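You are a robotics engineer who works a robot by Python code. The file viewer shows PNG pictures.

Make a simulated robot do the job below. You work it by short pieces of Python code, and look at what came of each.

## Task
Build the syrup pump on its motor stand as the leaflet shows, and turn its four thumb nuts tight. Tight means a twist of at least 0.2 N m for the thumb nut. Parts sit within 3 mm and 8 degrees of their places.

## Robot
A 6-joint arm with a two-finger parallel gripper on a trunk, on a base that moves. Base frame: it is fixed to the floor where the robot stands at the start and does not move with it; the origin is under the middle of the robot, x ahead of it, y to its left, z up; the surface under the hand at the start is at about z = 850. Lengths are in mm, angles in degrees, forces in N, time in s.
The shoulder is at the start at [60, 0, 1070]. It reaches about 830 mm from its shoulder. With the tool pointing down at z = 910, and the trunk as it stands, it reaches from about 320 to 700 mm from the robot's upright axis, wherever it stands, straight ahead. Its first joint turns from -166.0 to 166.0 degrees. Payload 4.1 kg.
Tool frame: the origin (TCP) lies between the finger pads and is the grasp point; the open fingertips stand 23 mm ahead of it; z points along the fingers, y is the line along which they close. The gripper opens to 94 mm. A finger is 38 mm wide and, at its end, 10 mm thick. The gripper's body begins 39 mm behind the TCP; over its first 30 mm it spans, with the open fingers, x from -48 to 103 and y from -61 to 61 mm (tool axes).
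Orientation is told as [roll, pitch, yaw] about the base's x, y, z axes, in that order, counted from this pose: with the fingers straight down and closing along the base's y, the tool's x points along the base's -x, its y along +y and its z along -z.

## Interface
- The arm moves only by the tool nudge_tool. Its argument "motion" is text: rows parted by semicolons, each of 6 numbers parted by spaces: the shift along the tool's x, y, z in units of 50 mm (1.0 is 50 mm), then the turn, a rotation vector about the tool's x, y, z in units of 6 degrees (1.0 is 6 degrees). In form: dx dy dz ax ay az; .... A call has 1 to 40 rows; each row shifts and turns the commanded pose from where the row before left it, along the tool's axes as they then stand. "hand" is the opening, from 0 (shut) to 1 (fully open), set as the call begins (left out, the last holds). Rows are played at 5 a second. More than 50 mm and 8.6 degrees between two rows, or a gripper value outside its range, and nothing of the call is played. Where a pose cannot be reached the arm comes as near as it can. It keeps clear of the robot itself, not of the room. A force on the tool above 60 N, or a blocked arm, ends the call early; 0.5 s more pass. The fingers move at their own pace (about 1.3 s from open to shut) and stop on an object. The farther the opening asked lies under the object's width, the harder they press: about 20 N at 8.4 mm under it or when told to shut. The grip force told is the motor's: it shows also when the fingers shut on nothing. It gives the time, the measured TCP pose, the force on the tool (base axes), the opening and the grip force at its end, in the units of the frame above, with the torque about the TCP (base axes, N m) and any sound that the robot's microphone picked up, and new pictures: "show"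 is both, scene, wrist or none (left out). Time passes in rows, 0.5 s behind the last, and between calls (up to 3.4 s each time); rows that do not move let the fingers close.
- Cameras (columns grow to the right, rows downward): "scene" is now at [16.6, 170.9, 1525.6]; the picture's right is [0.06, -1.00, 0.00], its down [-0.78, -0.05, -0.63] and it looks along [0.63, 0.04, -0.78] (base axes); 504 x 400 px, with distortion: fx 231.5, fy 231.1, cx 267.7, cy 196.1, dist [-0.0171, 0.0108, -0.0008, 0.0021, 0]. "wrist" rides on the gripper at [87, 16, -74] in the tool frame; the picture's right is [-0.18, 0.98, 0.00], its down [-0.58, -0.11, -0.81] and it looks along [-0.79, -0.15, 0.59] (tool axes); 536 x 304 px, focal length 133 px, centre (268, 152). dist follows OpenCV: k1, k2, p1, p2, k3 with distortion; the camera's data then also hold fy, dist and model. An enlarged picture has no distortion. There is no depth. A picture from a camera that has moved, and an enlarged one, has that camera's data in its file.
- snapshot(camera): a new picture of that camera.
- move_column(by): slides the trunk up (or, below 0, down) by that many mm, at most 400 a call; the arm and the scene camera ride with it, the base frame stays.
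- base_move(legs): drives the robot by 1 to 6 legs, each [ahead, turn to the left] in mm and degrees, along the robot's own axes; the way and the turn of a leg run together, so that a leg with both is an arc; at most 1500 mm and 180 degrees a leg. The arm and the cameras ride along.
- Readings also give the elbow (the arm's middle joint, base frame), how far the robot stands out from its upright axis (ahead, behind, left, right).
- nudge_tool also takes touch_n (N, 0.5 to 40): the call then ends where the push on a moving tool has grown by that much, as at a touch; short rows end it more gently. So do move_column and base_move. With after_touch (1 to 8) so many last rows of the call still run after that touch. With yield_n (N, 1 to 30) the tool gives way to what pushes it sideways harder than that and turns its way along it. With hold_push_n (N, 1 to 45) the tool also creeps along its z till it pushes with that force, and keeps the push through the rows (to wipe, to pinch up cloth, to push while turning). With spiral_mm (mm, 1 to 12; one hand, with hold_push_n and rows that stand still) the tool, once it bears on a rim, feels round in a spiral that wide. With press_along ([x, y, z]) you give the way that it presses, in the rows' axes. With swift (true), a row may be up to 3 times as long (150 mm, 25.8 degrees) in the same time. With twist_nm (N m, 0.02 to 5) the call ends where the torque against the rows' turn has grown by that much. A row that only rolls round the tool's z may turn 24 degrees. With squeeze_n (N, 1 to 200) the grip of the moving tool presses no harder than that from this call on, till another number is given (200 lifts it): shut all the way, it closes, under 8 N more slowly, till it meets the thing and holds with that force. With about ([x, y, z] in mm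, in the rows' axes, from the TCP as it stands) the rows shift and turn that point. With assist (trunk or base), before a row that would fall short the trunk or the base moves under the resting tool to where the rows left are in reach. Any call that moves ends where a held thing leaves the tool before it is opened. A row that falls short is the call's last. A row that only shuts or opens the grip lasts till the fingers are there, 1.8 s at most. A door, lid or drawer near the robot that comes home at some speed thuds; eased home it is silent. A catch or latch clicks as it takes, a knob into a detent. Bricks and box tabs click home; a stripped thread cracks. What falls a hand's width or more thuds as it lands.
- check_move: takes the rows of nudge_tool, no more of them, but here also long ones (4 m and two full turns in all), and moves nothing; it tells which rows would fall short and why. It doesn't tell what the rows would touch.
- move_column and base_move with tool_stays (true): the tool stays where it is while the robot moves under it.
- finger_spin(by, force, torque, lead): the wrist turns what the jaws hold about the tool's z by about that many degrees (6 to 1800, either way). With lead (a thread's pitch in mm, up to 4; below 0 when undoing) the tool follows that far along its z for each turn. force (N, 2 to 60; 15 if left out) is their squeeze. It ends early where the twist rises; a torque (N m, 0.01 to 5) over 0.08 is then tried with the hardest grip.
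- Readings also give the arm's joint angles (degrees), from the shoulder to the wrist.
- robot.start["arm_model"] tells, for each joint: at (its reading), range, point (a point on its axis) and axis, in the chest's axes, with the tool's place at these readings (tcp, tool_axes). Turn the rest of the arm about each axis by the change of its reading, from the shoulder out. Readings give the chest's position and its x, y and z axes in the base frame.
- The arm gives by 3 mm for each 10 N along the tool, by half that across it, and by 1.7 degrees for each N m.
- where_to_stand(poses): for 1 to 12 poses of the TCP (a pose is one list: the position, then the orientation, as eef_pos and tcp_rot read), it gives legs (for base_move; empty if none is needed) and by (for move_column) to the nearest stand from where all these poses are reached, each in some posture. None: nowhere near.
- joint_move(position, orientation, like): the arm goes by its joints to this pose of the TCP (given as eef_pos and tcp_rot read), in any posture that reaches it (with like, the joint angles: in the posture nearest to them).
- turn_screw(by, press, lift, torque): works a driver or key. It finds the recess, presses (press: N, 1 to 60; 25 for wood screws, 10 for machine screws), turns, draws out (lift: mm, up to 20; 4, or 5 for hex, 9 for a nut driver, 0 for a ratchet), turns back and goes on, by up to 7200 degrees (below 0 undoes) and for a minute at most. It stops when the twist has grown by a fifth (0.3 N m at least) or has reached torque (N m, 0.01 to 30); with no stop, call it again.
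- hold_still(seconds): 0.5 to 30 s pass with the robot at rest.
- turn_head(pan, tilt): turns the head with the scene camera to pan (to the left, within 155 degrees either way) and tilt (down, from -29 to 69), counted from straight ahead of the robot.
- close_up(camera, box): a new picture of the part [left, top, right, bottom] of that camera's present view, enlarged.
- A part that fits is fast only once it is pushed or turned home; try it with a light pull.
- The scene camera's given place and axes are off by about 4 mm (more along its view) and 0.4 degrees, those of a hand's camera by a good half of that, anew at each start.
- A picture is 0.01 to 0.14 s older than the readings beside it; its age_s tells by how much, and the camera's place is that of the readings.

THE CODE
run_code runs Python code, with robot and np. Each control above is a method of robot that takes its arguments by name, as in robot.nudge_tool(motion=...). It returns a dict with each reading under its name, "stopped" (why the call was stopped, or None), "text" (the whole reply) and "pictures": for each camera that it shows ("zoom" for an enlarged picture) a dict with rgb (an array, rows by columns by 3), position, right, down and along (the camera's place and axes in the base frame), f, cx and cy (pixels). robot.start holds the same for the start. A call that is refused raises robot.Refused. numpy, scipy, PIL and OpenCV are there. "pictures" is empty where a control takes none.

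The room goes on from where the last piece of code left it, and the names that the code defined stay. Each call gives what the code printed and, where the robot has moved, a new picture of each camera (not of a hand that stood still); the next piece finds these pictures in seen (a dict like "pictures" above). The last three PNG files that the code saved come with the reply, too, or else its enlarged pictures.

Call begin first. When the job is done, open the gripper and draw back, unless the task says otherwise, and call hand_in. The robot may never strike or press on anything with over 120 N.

Request:
begin()

```text
The code runs in /workdir/runs/start0.
time: 0.0
eef_pos: [423.0, -80.3, 1169.0]
tcp_rot: [0.0, 0.0, 0.0]
wrist_force: [0.4, 0.8, 0.9]
moment: [0.04, 0.03, 0.05]
gripper_width: 94.0
grasp_force: 0.1
joint angles: [12.4, -0.2, 0.0, 102.4, 0.0, 77.8, -12.4]
elbow: [91.9, -8.1, 1381.2]
trunk travel left (down, up): [-500.0, 90.0]
robot x, y, heading: [-0.4, -0.2, 0.2]
stands out: [471.0, 255.0, 281.0, 268.0]
chest position: [0.5, 1.0, 1069.3]
chest axes: [[1.0, 0.0, 0.0], [0.0, 1.0, 0.0], [0.0, 0.0, 1.0]]
head pan, tilt: [3.4, 51.1]
at 0 s; pictures: scene, wrist
```

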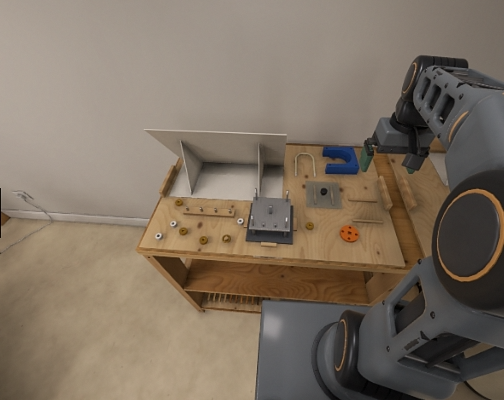

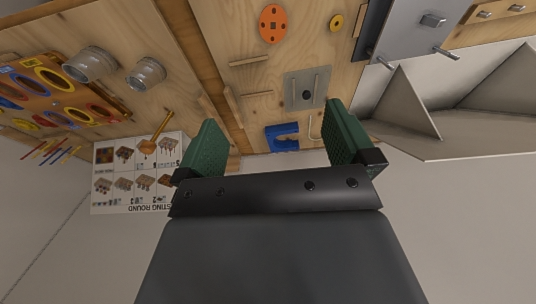

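```python
from PIL import Image
import json
print(robot.start.keys())
print(robot.start['arm_model'])
print(robot.start['text'])
def save(p,name,scale=1):
    im=Image.fromarray(p['rgb'])
    if scale!=1: im=im.resize((int(im.width*scale),int(im.height*scale)),Image.LANCZOS)
    im.save(name)
r=robot.close_up(camera='scene',box=[130,110,300,270])
print(r['text']); print({k:v for k,v in r['pictures']['zoom'].items() if k!='rgb'}, r['pictures']['zoom']['rgb'].shape)
save(r['pictures']['zoom'],'a.png')
r=robot.close_up(camera='scene',box=[270,130,410,270])
save(r['pictures']['zoom'],'b.png')
```

```text
dict_keys(['stopped', 'text', 'time', 'eef_pos', 'tcp_rot', 'wrist_force', 'moment', 'gripper_width', 'grasp_force', 'joint angles', 'elbow', 'trunk travel left (down, up)', 'robot x, y, heading', 'stands out', 'chest position', 'chest axes', 'head pan, tilt', 'pictures', 'arm_model'])
{'at': [12.39, -0.2, 0.0, 102.38, 0.0, 77.82, -12.39], 'range': [[-164.0, 164.0], [-84.0, 118.0], [0.0, 0.0], [2.0, 147.0], [-164.0, 164.0], [-115.0, 115.0], [-172.0, 172.0]], 'point': [[60.0, 0.0, -160.8], [60.0, 0.0, 0.1], [59.7, 0.0, 93.7], [94.3, -7.6, 312.4], [204.7, -31.8, 325.0], [423.4, -79.9, 276.7], [423.4, -79.9, 206.7]], 'axis': [[0.0, 0.0, -1.0], [0.2146, 0.9767, 0.0], [0.0, 0.0, 0.0], [0.2146, 0.9767, 0.0], [0.9547, -0.2098, -0.211], [0.2146, 0.9767, 0.0], [-0.0001, 0.0, -1.0]], 'slides': [False, False, False, False, False, False, False], 'tcp': [423.4, -79.9, 99.7], 'tool_axes': [[-1.0, 0.0001, 0.0001], [0.0001, 1.0, 0.0], [-0.0001, 0.0, -1.0]]}
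time: 0.0
eef_pos: [423.0, -80.3, 1169.0]
tcp_rot: [0.0, 0.0, 0.0]
wrist_force: [0.4, 0.8, 0.9]
moment: [0.04, 0.03, 0.05]
gripper_width: 94.0
grasp_force: 0.1
joint angles: [12.4, -0.2, 0.0, 102.4, 0.0, 77.8, -12.4]
elbow: [91.9, -8.1, 1381.2]
trunk travel left (down, up): [-500.0, 90.0]
robot x, y, heading: [-0.4, -0.2, 0.2]
stands out: [471.0, 255.0, 281.0, 268.0]
chest position: [0.5, 1.0, 1069.3]
chest axes: [[1.0, 0.0, 0.0], [0.0, 1.0, 0.0], [0.0, 0.0, 1.0]]
head pan, tilt: [3.4, 51.1]
2.45 times; it has an f, cx and cy of its own
{'position': array([  16.6,  170.9, 1525.6]), 'right': array([ 0.0585, -0.9983,  0.    ]), 'down': array([-0.7767, -0.0455, -0.6282]), 'along': array([ 0.6272,  0.0367, -0.778 ]), 'f': 566.8, 'cx': 382.7, 'cy': 212.4, 'age_s': 0.034} (396, 504, 3)
at 0 s; pictures: a.png, b.png
```

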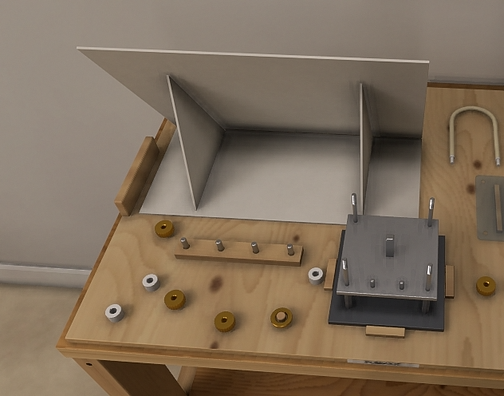

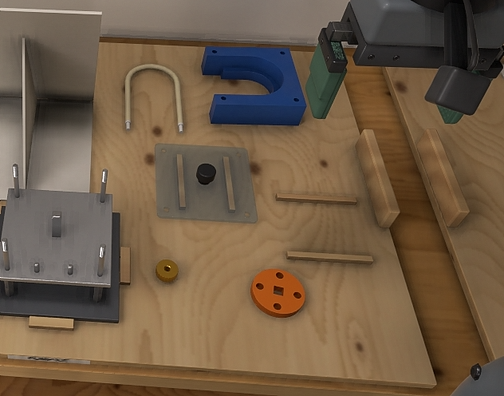

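```python
ims=[]
for pan,tilt in [(0,25),(-60,35),(60,35),(-130,30),(130,30),(0,50)]:
    r=robot.turn_head(pan=pan,tilt=tilt)
    ims.append(r['pictures']['scene']['rgb'])
    print(pan,tilt,r['pictures']['scene']['position'])
Image.fromarray(np.vstack([np.hstack(ims[:3]),np.hstack(ims[3:])])).save('a.png')
```

```text
0 25 [  33.2  166.5 1565. ]
-60 35 [ -15.5   89.3 1549. ]
60 35 [ -15.6  243.6 1549. ]
-130 30 [-118.9   96.3 1556.8]
130 30 [-118.8  236.5 1556.8]
0 50 [  17.8  166.4 1527.1]
at 15 s; pictures: scene, wrist, a.png
```

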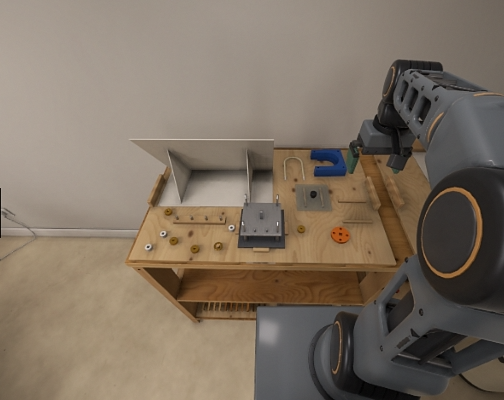

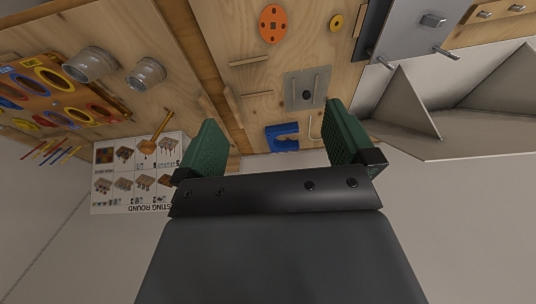

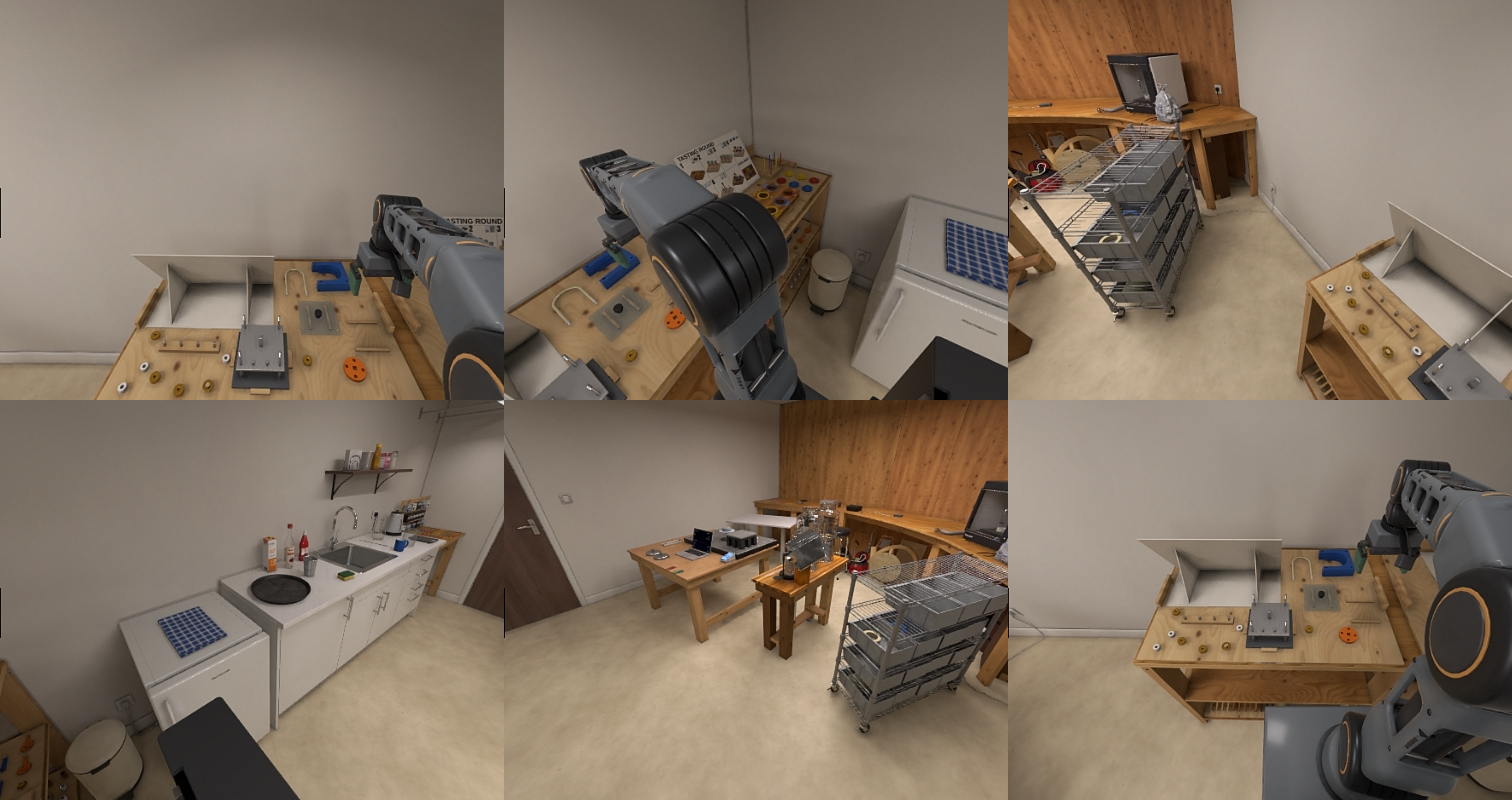

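```python
def zoom(cam,box,name=None,scale=1):
    r=robot.close_up(camera=cam,box=box); p=r['pictures']['zoom']
    if name: save(p,name,scale)
    return p
z1=zoom('scene',[220,190,304,270],'a.png',2)
z2=zoom('scene',[135,195,245,270],'b.png',2)
z3=zoom('scene',[275,140,385,250],'c.png',2)
```

```text
at 15 s; pictures: a.png, b.png, c.png
```

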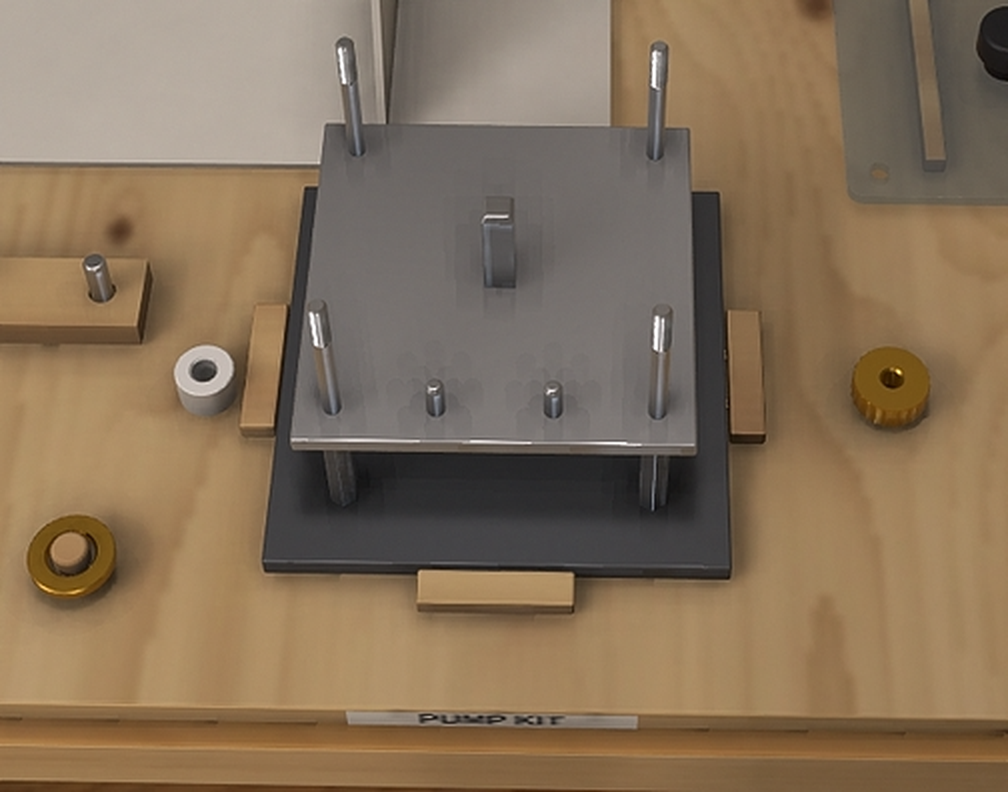

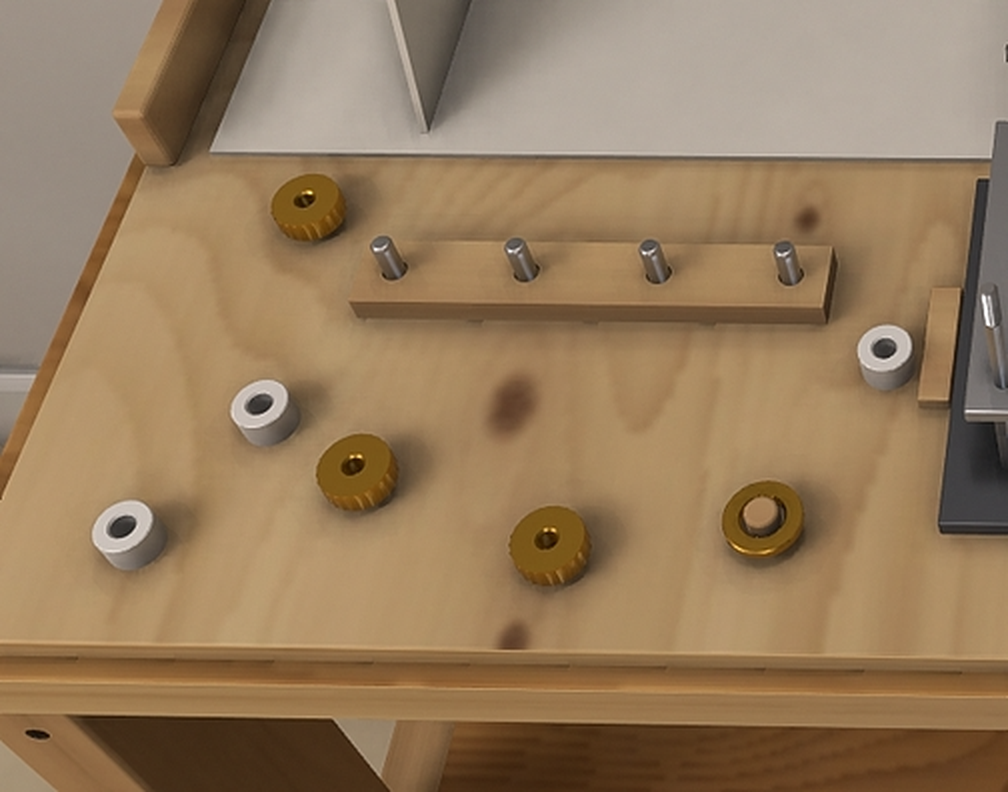

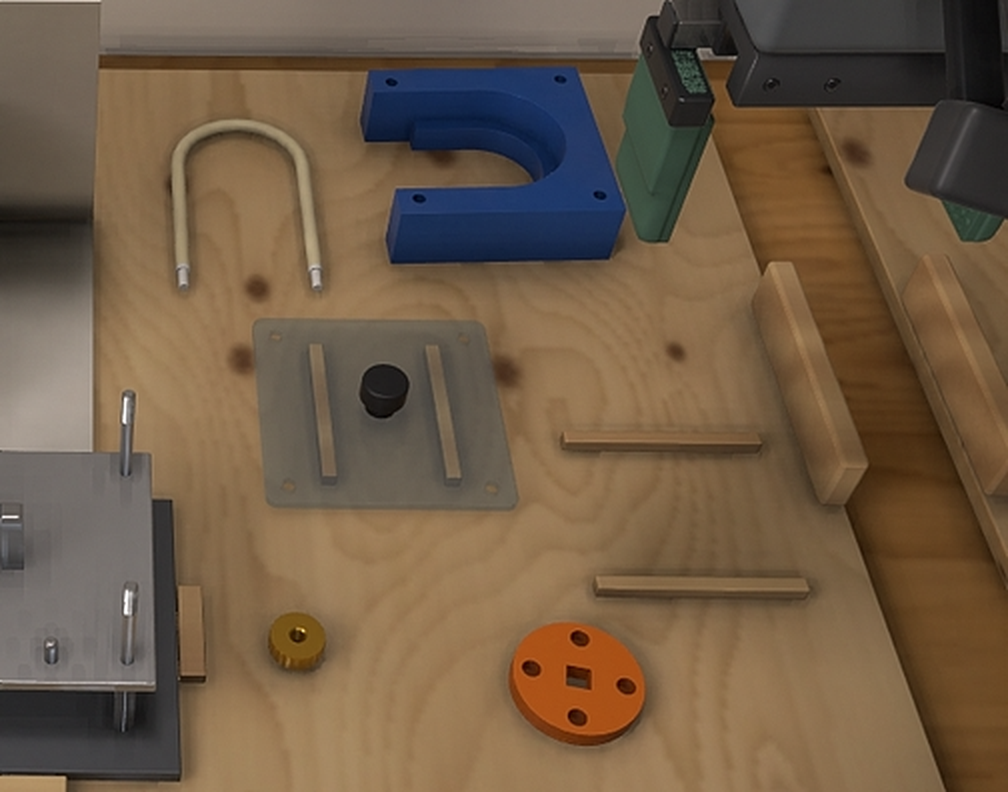

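```python
import cv2
from scipy.spatial.transform import Rotation as Rot
np.set_printoptions(precision=2,suppress=True,linewidth=150)
R0=np.diag([-1.,1,-1])
def Rm(rpy): return Rot.from_euler('xyz',rpy,degrees=True).as_matrix()@R0
def rpy(R): return Rot.from_matrix(R@R0.T).as_euler('xyz',degrees=True)
def ray(p,u,v):
    if 'dist' in p:
        K=np.array([[p['f'],0,p['cx']],[0,p.get('fy',p['f']),p['cy']],[0,0,1.]])
        x,y=cv2.undistortPoints(np.array([[[u,v]]],float),K,np.array(p['dist'],float))[0,0]
    else:
        x=(u-p['cx'])/p['f'];y=(v-p['cy'])/p['f']
    d=p['right']*x+p['down']*y+p['along']
    return np.array(p['position'],float),d/np.linalg.norm(d)
def onz(p,u,v,z):
    o,d=ray(p,u,v); return o+d*(z-o[2])/d[2]
def proj(p,X):
    X=np.atleast_2d(np.array(X,float))-p['position']
    A=np.array([p['right'],p['down'],p['along']]).T
    c=np.linalg.solve(A,X.T).T
    if 'dist' in p:
        K=np.array([[p['f'],0,p['cx']],[0,p.get('fy',p['f']),p['cy']],[0,0,1.]])
        return cv2.projectPoints(c,np.zeros(3),np.zeros(3),K,np.array(p['dist'],float))[0][:,0,:].squeeze()
    return np.stack([p['cx']+p['f']*c[:,0]/c[:,2],p['cy']+p['f']*c[:,1]/c[:,2]],1).squeeze()
def tri(rays):
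    A=np.zeros((3,3));b=np.zeros(3)
    for o,d in rays:
        M=np.eye(3)-np.outer(d,d);A+=M;b+=M@o
    X=np.linalg.solve(A,b)
    return X,[round(float(np.linalg.norm(np.cross(X-o,d))),2) for o,d in rays]
S=seen['scene'];W=seen['wrist']
print({k:v for k,v in S.items() if k!='rgb'});print({k:v for k,v in W.items() if k!='rgb'})
print('board top right',tri([ray(S,274,140),ray(W,425,161)]))
print('board top left',tri([ray(S,131,139),ray(W,536,152)]))
print('base near right',onz(S,273,207,850),'base far', onz(S,273,170,850),'near left',onz(S,158,207,850))
print('bench corners',onz(S,128,263,850),onz(S,396,266,850),onz(S,360,149,850))
print('wall',onz(S,50,232,0),onz(S,120,233,0))
print('orange',tri([ray(S,340,235),ray(W,273,24)]))
print('nut',tri([ray(S,301,229),ray(W,336,23)]))
print('knob',tri([ray(S,313,193),ray(W,307,95)]))
```

```text
{'position': array([  17.8,  166.4, 1527.1]), 'right': array([ 0., -1.,  0.]), 'down': array([-0.77, -0.  , -0.64]), 'along': array([ 0.64,  0.  , -0.77]), 'f': 231.5, 'cx': 267.7, 'cy': 196.1, 'fy': 231.1, 'dist': array([-0.02,  0.01, -0.  ,  0.  ,  0.  ]), 'model': 'radial', 'age_s': 0.02}
{'position': array([ 336.7,  -61.3, 1243.7]), 'right': array([ 0.18,  0.98, -0.  ]), 'down': array([ 0.58, -0.11,  0.81]), 'along': array([ 0.79, -0.15, -0.59]), 'f': 132.6, 'cx': 268.0, 'cy': 152.0, 'age_s': 0.032}
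board top right (array([ 555.9 ,  148.9 , 1131.46]), [0.04, 0.04])
board top left (array([814.86, 721.03, 975.72]), [23.33, 23.33])
base near right [534.03 147.01 850.  ] base far [730.46 144.19 850.  ] near left [533.48 571.96 850.  ]
bench corners [315.3  599.21 850.  ] [ 307.03 -224.68  850.  ] [ 870.48 -258.76  850.  ]
wall [ 937.06 1843.93    0.  ] [ 929.91 1298.09    0.  ]
orange (array([399.12, -64.  , 879.91]), [1.08, 1.08])
nut (array([420.14,  58.87, 882.67]), [0.98, 0.98])
knob (array([551.77,   6.11, 906.99]), [0.93, 0.93])
at 15 s; pictures: none, as the robot has not moved
```

```python
AM=robot.start['arm_model']
from scipy.optimize import least_squares
def fk(q,full=False):
    R=np.eye(3);t=np.zeros(3);pts=[]
    for i in range(7):
        p=np.array(AM['point'][i]);a=np.array(AM['axis'][i])
        pts.append(R@p+t)
        if np.linalg.norm(a)<.5: continue
        Ri=Rot.from_rotvec(a/np.linalg.norm(a)*np.radians(q[i]-AM['at'][i])).as_matrix()
        t=t+R@(p-Ri@p);R=R@Ri
    P=R@np.array(AM['tcp'])+t; RR=R@np.array(AM['tool_axes']).T
    return (P,RR,pts) if full else (P,RR)
LAST=robot.start
def ik(pos,R,q0=None,chest=None,cax=None):
    chest=np.array(LAST['chest position'] if chest is None else chest); C=np.array(LAST['chest axes'] if cax is None else cax).T
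    p=C.T@(np.array(pos)-chest);Rr=C.T@R
    q0=np.array(LAST['joint angles'] if q0 is None else q0,float);idx=[0,1,3,4,5,6]
    lo=np.array(AM['range'])[idx,0];hi=np.array(AM['range'])[idx,1]
    def f(x):
        q=np.zeros(7);q[idx]=x;P,RR=fk(q)
        return np.r_[P-p,Rot.from_matrix(RR@Rr.T).as_rotvec()*300]
    s=least_squares(f,np.clip(q0[idx],lo+.1,hi-.1),bounds=(lo,hi))
    q=np.zeros(7);q[idx]=s.x
    return q,round(float(np.linalg.norm(s.fun)),1)
for pos,o in [([693,336,1190],[0,0,180]),([660,336,1230],[0,0,180]),([640,300,1230],[0,0,180]),([720,240,1190],[0,0,-90]),([720,300,1190],[0,0,90]),([370,560,890],[0,0,0]),([720,-80,900],[0,0,0])]:
    for q7 in (-150,0,150):
        q,e=ik(pos,Rm(o),[0,30,0,60,0,90,q7])
        if e<1: break
    print(pos,o,q,e, robot.where_to_stand(poses=[pos+o])['text'])
```

```text
[693, 336, 1190] [0, 0, 180] [-20.78  56.55   0.    20.12   4.68  92.53 172.  ] 201.2 legs: [[0.0, 56.3], [1081.7, 0.0], [0.0, -146.3]]
by: 0.0
[660, 336, 1230] [0, 0, 180] [-22.63  56.28   0.    12.69  -0.03 102.01 172.  ] 202.1 legs: [[0.0, 56.3], [1081.7, 0.0], [0.0, -146.3]]
by: 0.0
[640, 300, 1230] [0, 0, 180] [-22.09  60.31   0.     2.27  -4.91 111.64 172.  ] 180.7 legs: None
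by: None
[720, 240, 1190] [0, 0, -90] [-19.93  59.71   0.    12.75   0.    98.54 109.92] 95.1 legs: None
by: None
[720, 300, 1190] [0, 0, 90] [-28.77  61.36   0.    11.44 164.   -96.87 115.39] 138.0 legs: None
by: None
[370, 560, 890] [0, 0, 0] [-61.04  71.18   0.    36.66   0.    72.15  61.03] 0.0 legs: [[0.0, -90.0], [-150.0, 0.0], [0.0, 90.0]]
by: 0.0
[720, -80, 900] [0, 0, 0] [ 7.   82.73  0.   12.75  0.   83.57 -7.  ] 9.8 legs: None
by: None
at 15 s; pictures: scene, wrist
```

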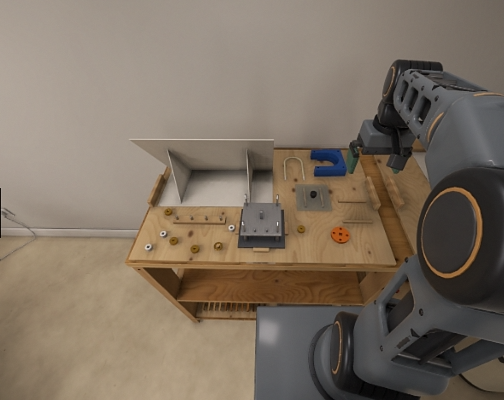

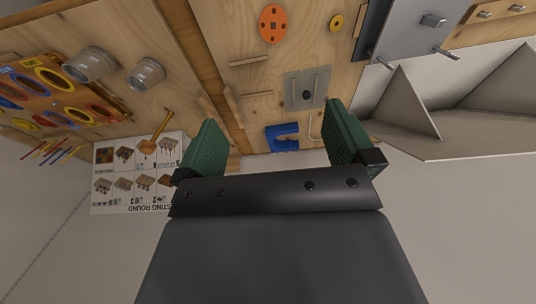

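```python
def upd(r):
    global LAST
    if 'eef_pos' in r: LAST=r
    return r
def cur(): return np.array(LAST['eef_pos'],float),Rm(LAST['tcp_rot'])
def brief(r):
    print('t',r['time'],'pos',r['eef_pos'],'rot',r['tcp_rot'],'F',r['wrist_force'],'M',r['moment'],'w',r['gripper_width'],'g',r['grasp_force'],'| stop:',r['stopped'])
    known=('time','eef_pos','tcp_rot','wrist_force','moment','gripper_width','grasp_force','joint angles','elbow','trunk travel','robot x','stands out','chest','head pan')
    ex=[l for l in r['text'].split('\n') if not l.startswith(known)]
    if ex: print('   ',' / '.join(ex))
def rows_between(p0,Ra,p1,Rb,step=40,astep=8,n=None):
    rv=Rot.from_matrix(Ra.T@Rb).as_rotvec()
    if n is None: n=int(max(1,np.ceil(np.linalg.norm(p1-p0)/step),np.ceil(np.degrees(np.linalg.norm(rv))/astep)))
    rows=[];R=Ra.copy();dR=Rot.from_rotvec(rv/n).as_matrix()
    for i in range(n):
        rows.append(np.r_[R.T@(p1-p0)/n/50,np.degrees(rv/n)/6]);R=R@dR
    return rows
def fmt(rows): return '; '.join(' '.join('%.5f'%v for v in r) for r in rows)
def path(wps,step=40,astep=8,start=None):
    p,R=cur() if start is None else start; rows=[]
    for w in wps:
        p1=np.array(w[0],float) if w[0] is not None else p
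        R1=R if w[1] is None else (Rm(w[1]) if np.ndim(w[1])==1 else w[1])
        rows+=rows_between(p,R,p1,R1,step,astep);p,R=p1,R1
    return rows
def go(pos=None,o=None,step=40,astep=8,quiet=False,wps=None,tail=0,**kw):
    rows=path(wps or [(pos,o)],step,astep)+[np.zeros(6)]*tail
    for i in range(0,len(rows),40):
        r=upd(robot.nudge_tool(motion=fmt(rows[i:i+40]),**kw))
        if r['stopped']: break
    if not quiet or r['stopped']: brief(r)
    return r
def chk(wps,step=40):
    print(robot.check_move(motion=fmt(path(wps,step)[:40]))['text'])
r=upd(robot.move_column(by=90));brief(r);print(r['chest position'],r['joint angles'])
for pos,o in [([640,220,1150],[0,0,180]),([650,220,1170],[0,-10,180]),([660,200,1130],[0,0,180]),([680,220,1180],[0,15,190]),([680,220,1180],[0,15,210]),([660,220,1180],[0,10,200])]:
    q,e=ik(pos,Rm(o),[-20,50,0,30,0,90,-150]);print(pos,o,Rm(o)[:,2],q,e,np.array(fk(q,True)[2][5])+r['chest position'])
```

```text
t 16.8 pos [423.9, -78.8, 1258.3] rot [0.0, 0.0, 0.0] F [0.7, -0.4, 0.5] M [-0.02, -0.02, 0.02] w 94.0 g 0.0 | stop: None
[-0.1, 0.3, 1159.0] [12.3, -0.2, 0.0, 102.5, 0.0, 77.7, -12.3]
[640, 220, 1150] [0, 0, 180] [ 0.  0. -1.] [ -20.75   57.56    0.     33.31    0.01   89.12 -159.26] 0.0 [ 640.    219.98 1327.02]
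[650, 220, 1170] [0, -10, 180] [-0.17  0.   -0.98] [ -19.48   67.41    0.     12.75    3.54  106.75 -159.64] 27.3 [ 651.89  209.57 1338.82]
[660, 200, 1130] [0, 0, 180] [ 0.  0. -1.] [ -18.41   63.98    0.     24.77    0.01   91.24 -161.59] 0.0 [ 660.    199.98 1307.02]
[680, 220, 1180] [0, 15, 190] [ 0.25  0.04 -0.97] [ -20.22   55.04    0.     33.85   -2.7    76.34 -169.49] 0.0 [ 634.89  212.02 1350.99]
[680, 220, 1180] [0, 15, 210] [ 0.22  0.13 -0.97] [ -24.01   47.73    0.     48.6    -7.15   66.62 -172.  ] 80.0 [ 602.73  242.   1341.09]
[660, 220, 1180] [0, 10, 200] [ 0.16  0.06 -0.98] [ -22.19   51.34    0.     40.31   -3.1    77.93 -172.  ] 33.8 [ 619.35  228.45 1352.32]
at 17 s; pictures: scene, wrist
```

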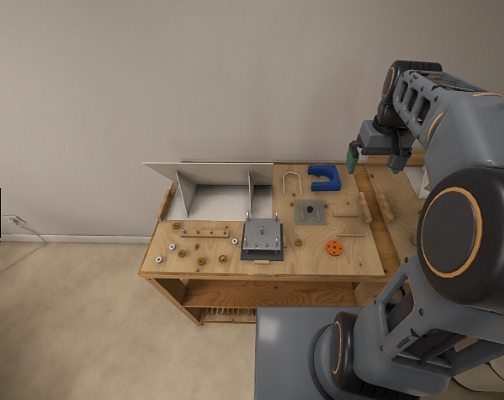

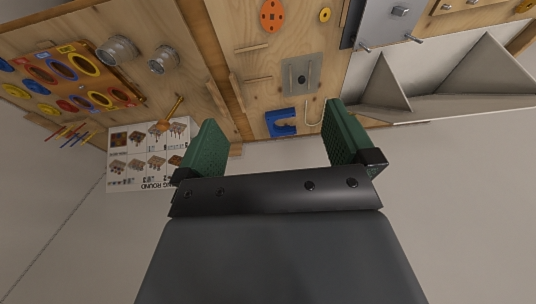

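```python
wps=[([480,0,1258],[0,0,120]),([590,150,1240],[0,5,160]),([655,210,1200],[0,10,170])]
chk(wps)
for w in wps: print(ik(w[0],Rm(w[1]),[-20,50,0,30,0,90,-150]))
```

```text
every row is in reach
(array([   0.04,    8.58,    0.  ,   92.19,    0.01,   79.23, -120.04]), 0.0)
(array([ -16.73,   32.87,    0.  ,   60.77,   -3.01,   82.35, -142.98]), 0.0)
(array([ -20.85,   52.57,    0.  ,   34.35,   -5.13,   84.49, -149.05]), 0.0)
at 17 s; pictures: scene, wrist
```

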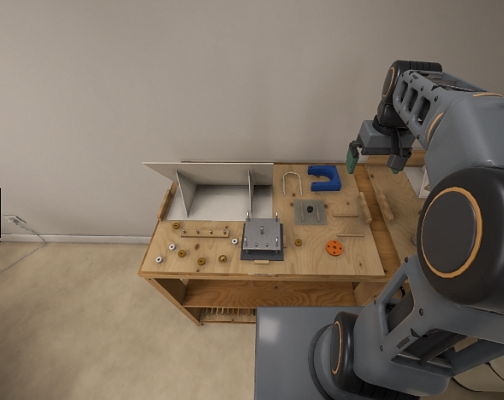

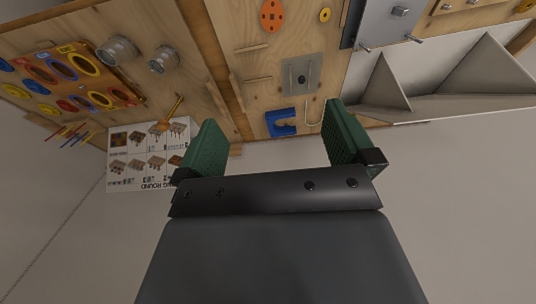

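```python
r=go(wps=wps,step=30,astep=7,show='both')
```

```text
t 23.2 pos [655.2, 208.5, 1202.2] rot [0.0, 10.1, 170.0] F [0.0, -0.2, -0.1] M [0.0, 0.0, -0.02] w 94.0 g 0.1 | stop: None
    joints allow a turn about the tool's z of: [320.0, -20.0]
at 23 s; pictures: scene, wrist
```

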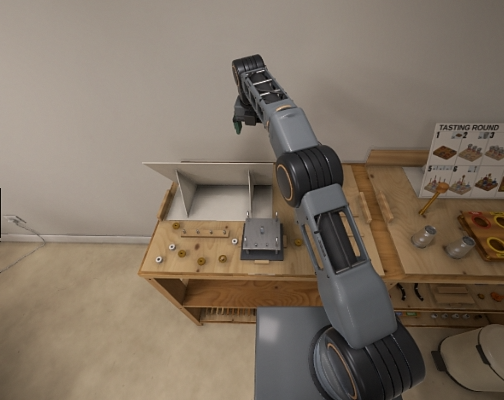

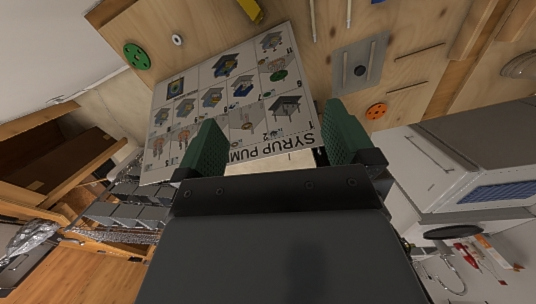

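```python
W1=seen['wrist'];S1=seen['scene']
def zrot(cam,box,name,scale=2):
    p=zoom(cam,box); im=Image.fromarray(p['rgb'][::-1,::-1]); im.resize((int(im.width*scale),int(im.height*scale)),Image.LANCZOS).save(name); return p
a=zrot('wrist',[215,70,330,165],'a.png',2.5);print(a['f'],a['rgb'].shape)
b=zrot('wrist',[215,15,330,100],'b.png',2.5)
c=zrot('wrist',[130,60,240,190],'c.png',2.5)
```

```text
424.4 (304, 536, 3)
at 23 s; pictures: a.png, b.png, c.png
```

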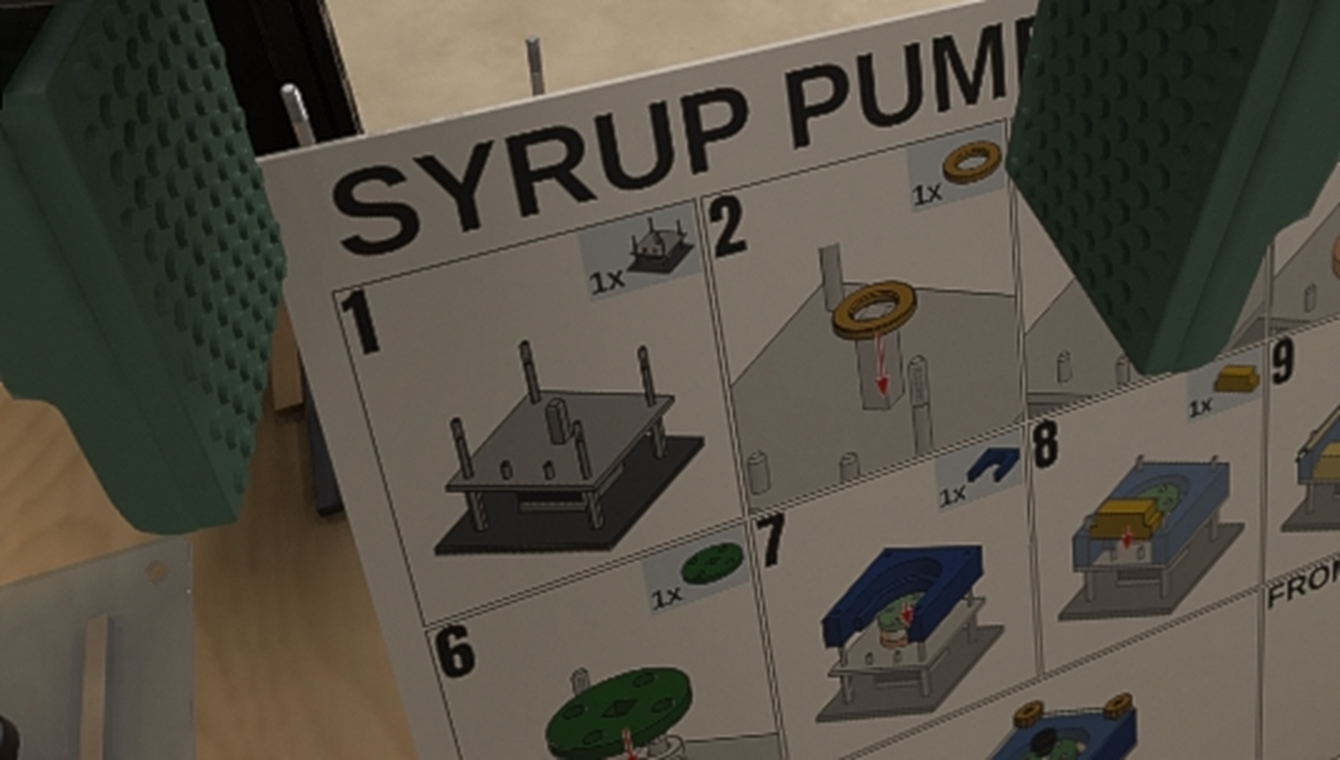

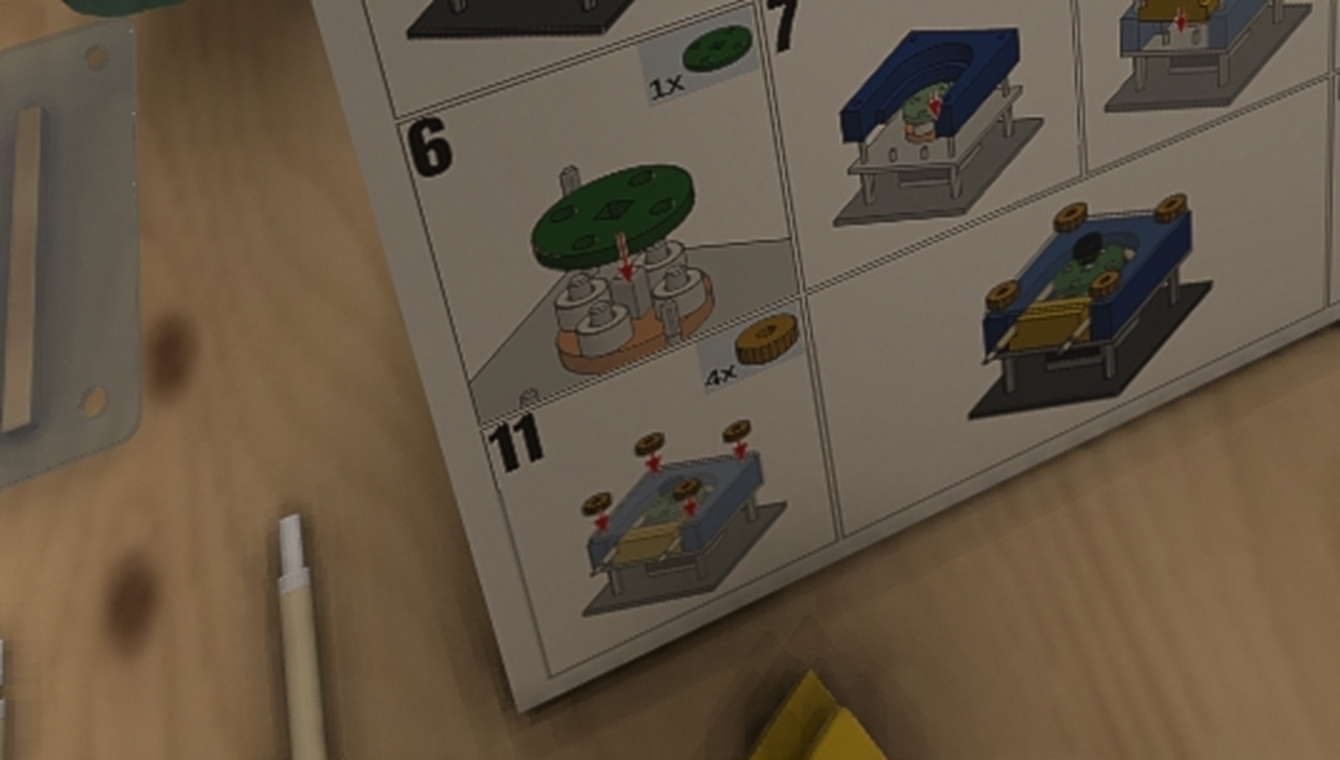

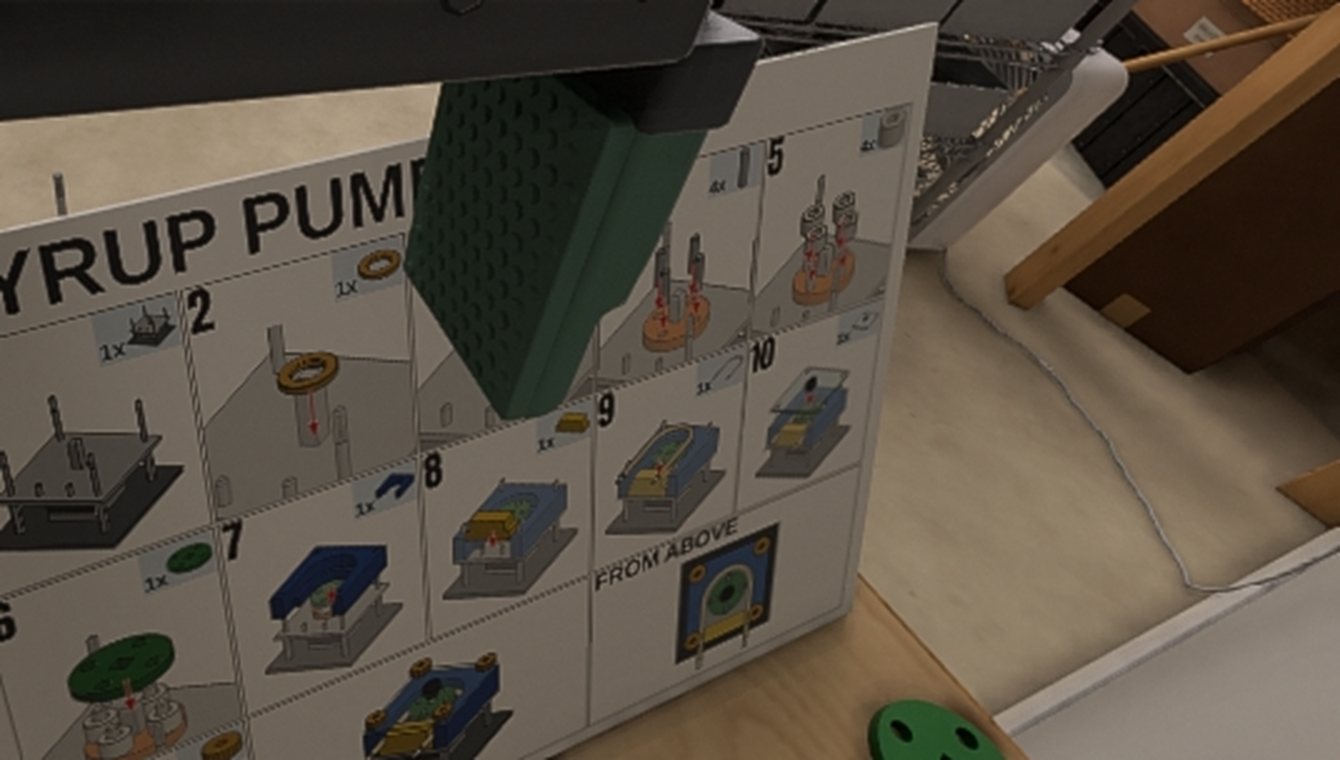

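```python
Z1=[zoom('wrist',b) for b in ([110,15,200,80],[215,0,305,50],[295,0,385,50])]
Image.fromarray(np.vstack([z['rgb'][::-1,::-1] for z in Z1])).save('a.png')
r=go([640,250,1165],[10,6,160],step=25,astep=5,show='both')
W2=seen2=r['pictures']['wrist'];S2=r['pictures']['scene']
```

```text
t 24.6 pos [642.0, 235.5, 1177.0] rot [6.2, 7.2, 163.8] F [-0.6, -0.4, -0.1] M [0.0, 0.01, -0.01] w 94.0 g 0.0 | stop: None
    out of reach, approached as far as the arm can: row 3 (row 3: the arm is stretched; short by 6.0 mm and 2.0 degrees) / joints allow a turn about the tool's z of: [310.0, -30.0]
at 25 s; pictures: scene, wrist, a.png
```

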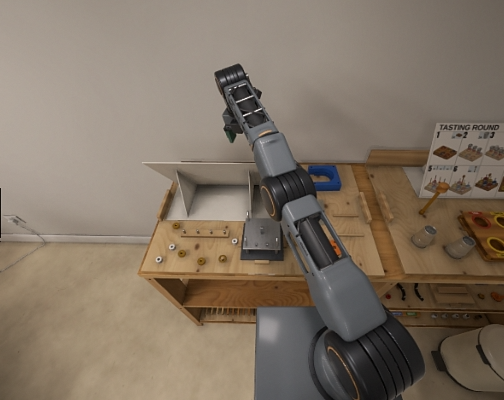

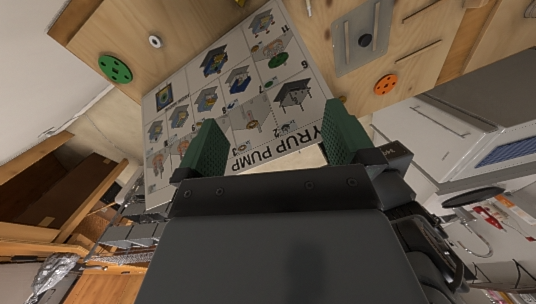

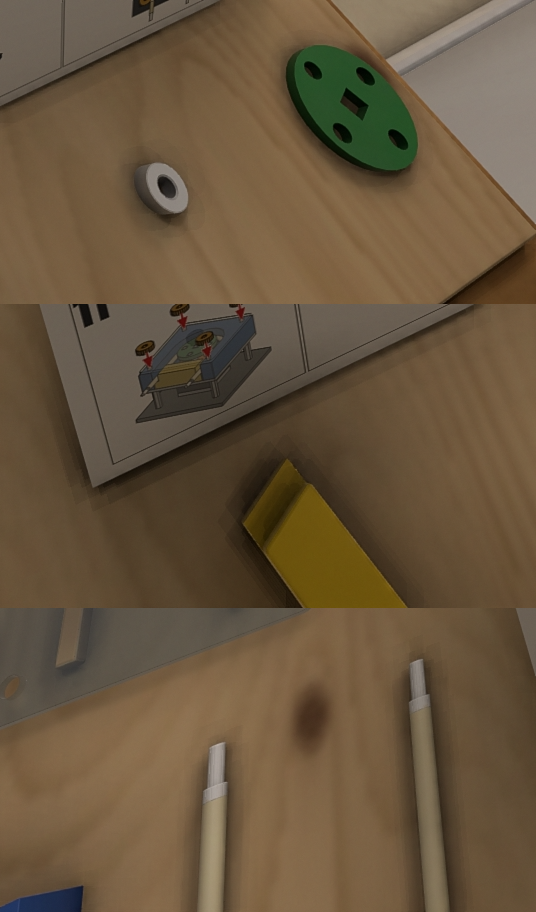

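```python
TR=tri([ray(W1,138,186),ray(W2,146,210),ray(S1,142,163)]);print(TR)
BR=onz(W1,153,86,872);BL=onz(W1,289,20,872);print(BR,onz(W2,141,97,872),BL)
print('green',tri([ray(W1,137,56),ray(W2,115,69)]),'roller',tri([ray(W1,177,40),ray(W2,155,41)]))
TRp=TR[0]
def mosaic(cam,O,ex,ey,wmm,hmm,ppm,tile=(89,50)):
    p=robot.snapshot(camera=cam)['pictures'][cam]
    gx,gy=np.meshgrid(np.arange(int(wmm*ppm))/ppm,np.arange(int(hmm*ppm))/ppm)
    X=(O+gx[...,None]*ex+gy[...,None]*ey).reshape(-1,3)
    uv=proj(p,X);H,Wd=p['rgb'].shape[:2]
    out=np.zeros((len(X),3),np.uint8)
    ok=(uv[:,0]>=0)&(uv[:,0]<Wd-1)&(uv[:,1]>=0)&(uv[:,1]<H-1)
    tw,th=tile;sw,sh=tw-6,th-6
    ti=(uv[:,0]//sw).astype(int);tj=(uv[:,1]//sh).astype(int)
    for i,j in set(zip(ti[ok],tj[ok])):
        l=int(np.clip(i*sw-3,0,Wd-tw));t=int(np.clip(j*sh-3,0,H-th))
        z=zoom(cam,[l,t,l+tw,t+th]);m=ok&(ti==i)&(tj==j)
        q=np.atleast_2d(proj(z,X[m])).astype(np.float32)
        from scipy.ndimage import map_coordinates
        for c in range(3): out[m,c]=map_coordinates(z['rgb'][...,c],[q[:,1],q[:,0]],order=1,mode='nearest')
    return out.reshape(gx.shape+(3,))
ex=(BR-BL)/np.linalg.norm(BR-BL);ey=BR-TRp;ey-=ex*(ey@ex);hh=np.linalg.norm(ey);ey/=hh;ww=np.linalg.norm(BR-BL);print(ww,hh,ex,ey)
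LF=(BL-ey*hh,ex,ey,ww,hh)
M2=mosaic('wrist',*LF,4)
Image.fromarray(np.clip(M2*1.6,0,255).astype(np.uint8)).save('a.png')
```

```text
(array([ 571.53,  569.53, 1127.02]), [3.04, 1.85, 4.01])
[723.36 567.46 872.  ] [724.28 560.52 872.  ] [718.7  147.19 872.  ]
green (array([800.51, 582.92, 823.09]), [1.33, 1.33]) roller (array([781.56, 418.2 , 861.94]), [0.15, 0.15])
420.3007123528232 296.80006549427287 [0.01 1.   0.  ] [ 0.51 -0.01 -0.86]
at 25 s; pictures: a.png
```

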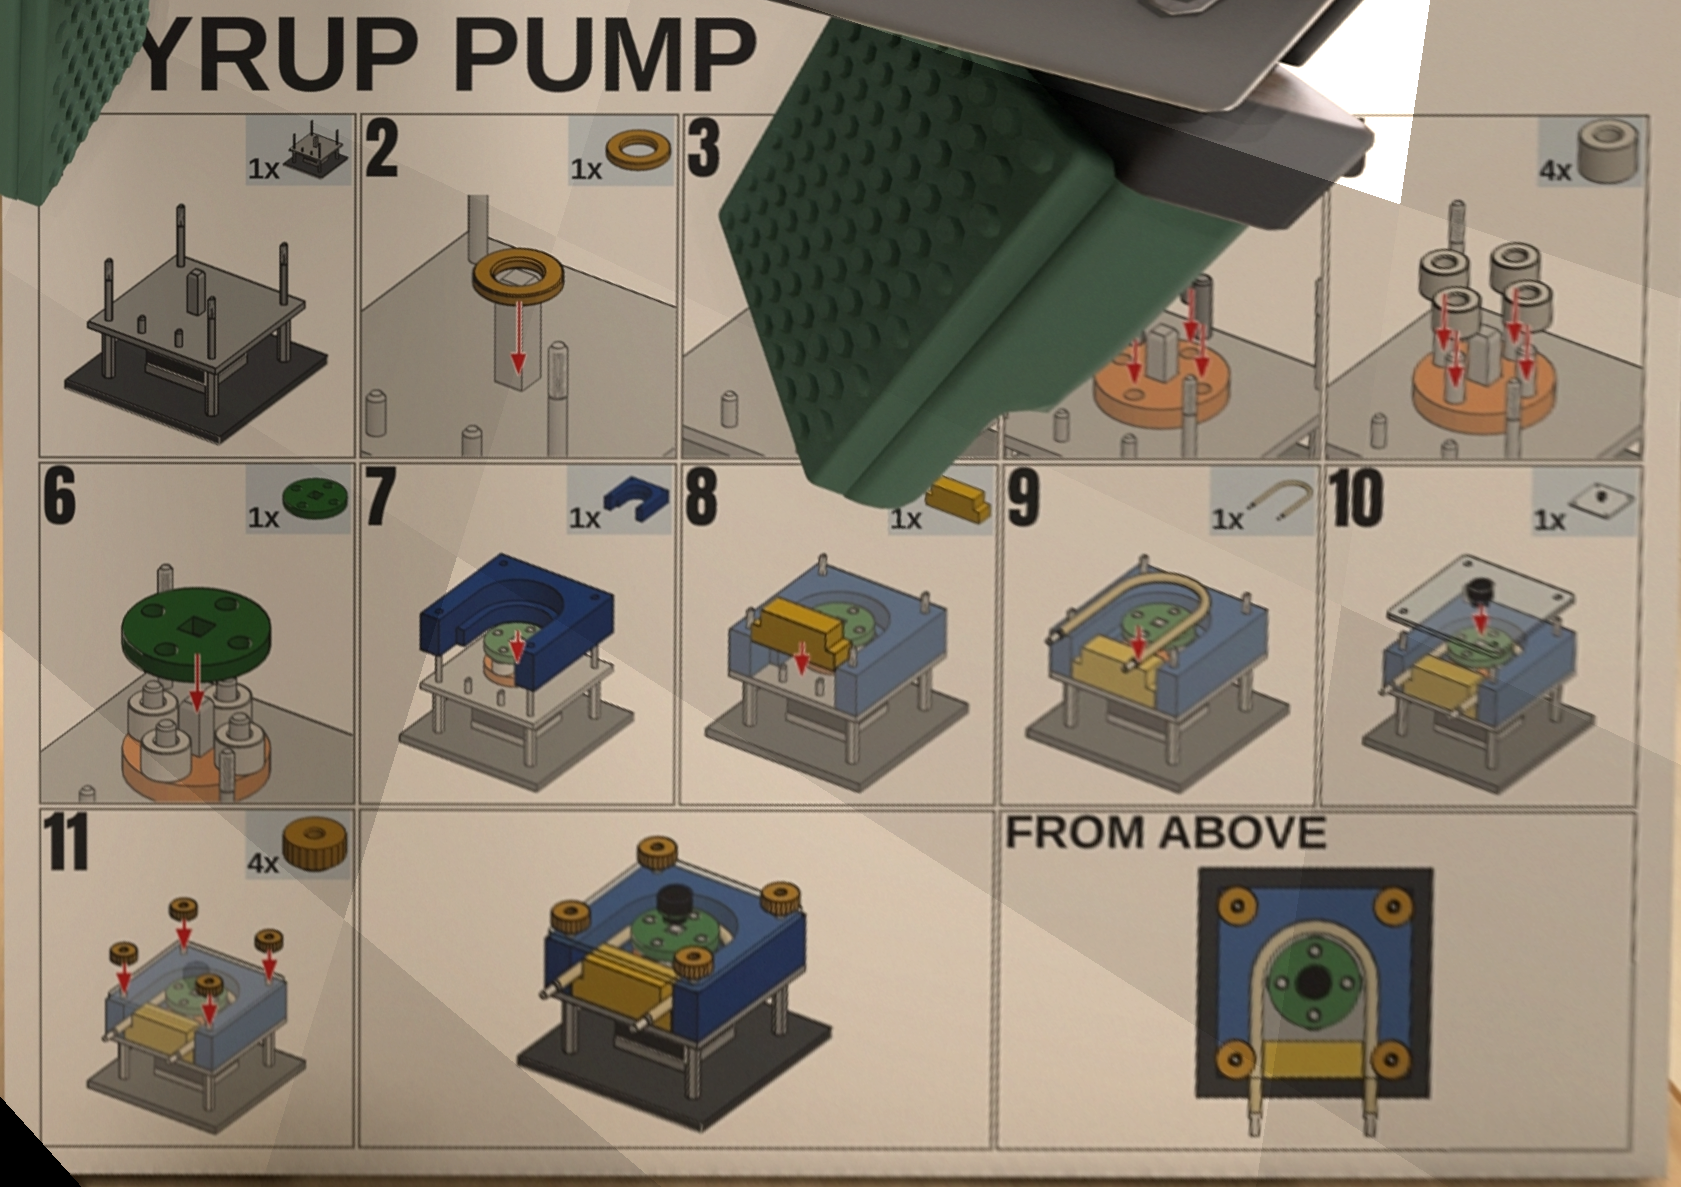

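```python
r=upd(robot.nudge_tool(motion='0 0 0 0 0 0',hand=0.02));brief(r)
M3=mosaic('wrist',*LF,4)
Image.fromarray(np.clip(M3[80:820,640:]*1.6,0,255).astype(np.uint8)).resize((1560,1110),Image.LANCZOS).save('a.png')
```

```text
t 26.1 pos [641.9, 235.5, 1176.6] rot [6.3, 7.2, 163.8] F [-0.1, -0.2, -0.1] M [0.02, -0.02, 0.02] w 2.1 g 0.0 | stop: None
    mean force: [-0.06, 0.07, -0.21] / joints allow a turn about the tool's z of: [310.0, -30.0]
at 26 s; pictures: scene, wrist, a.png
```

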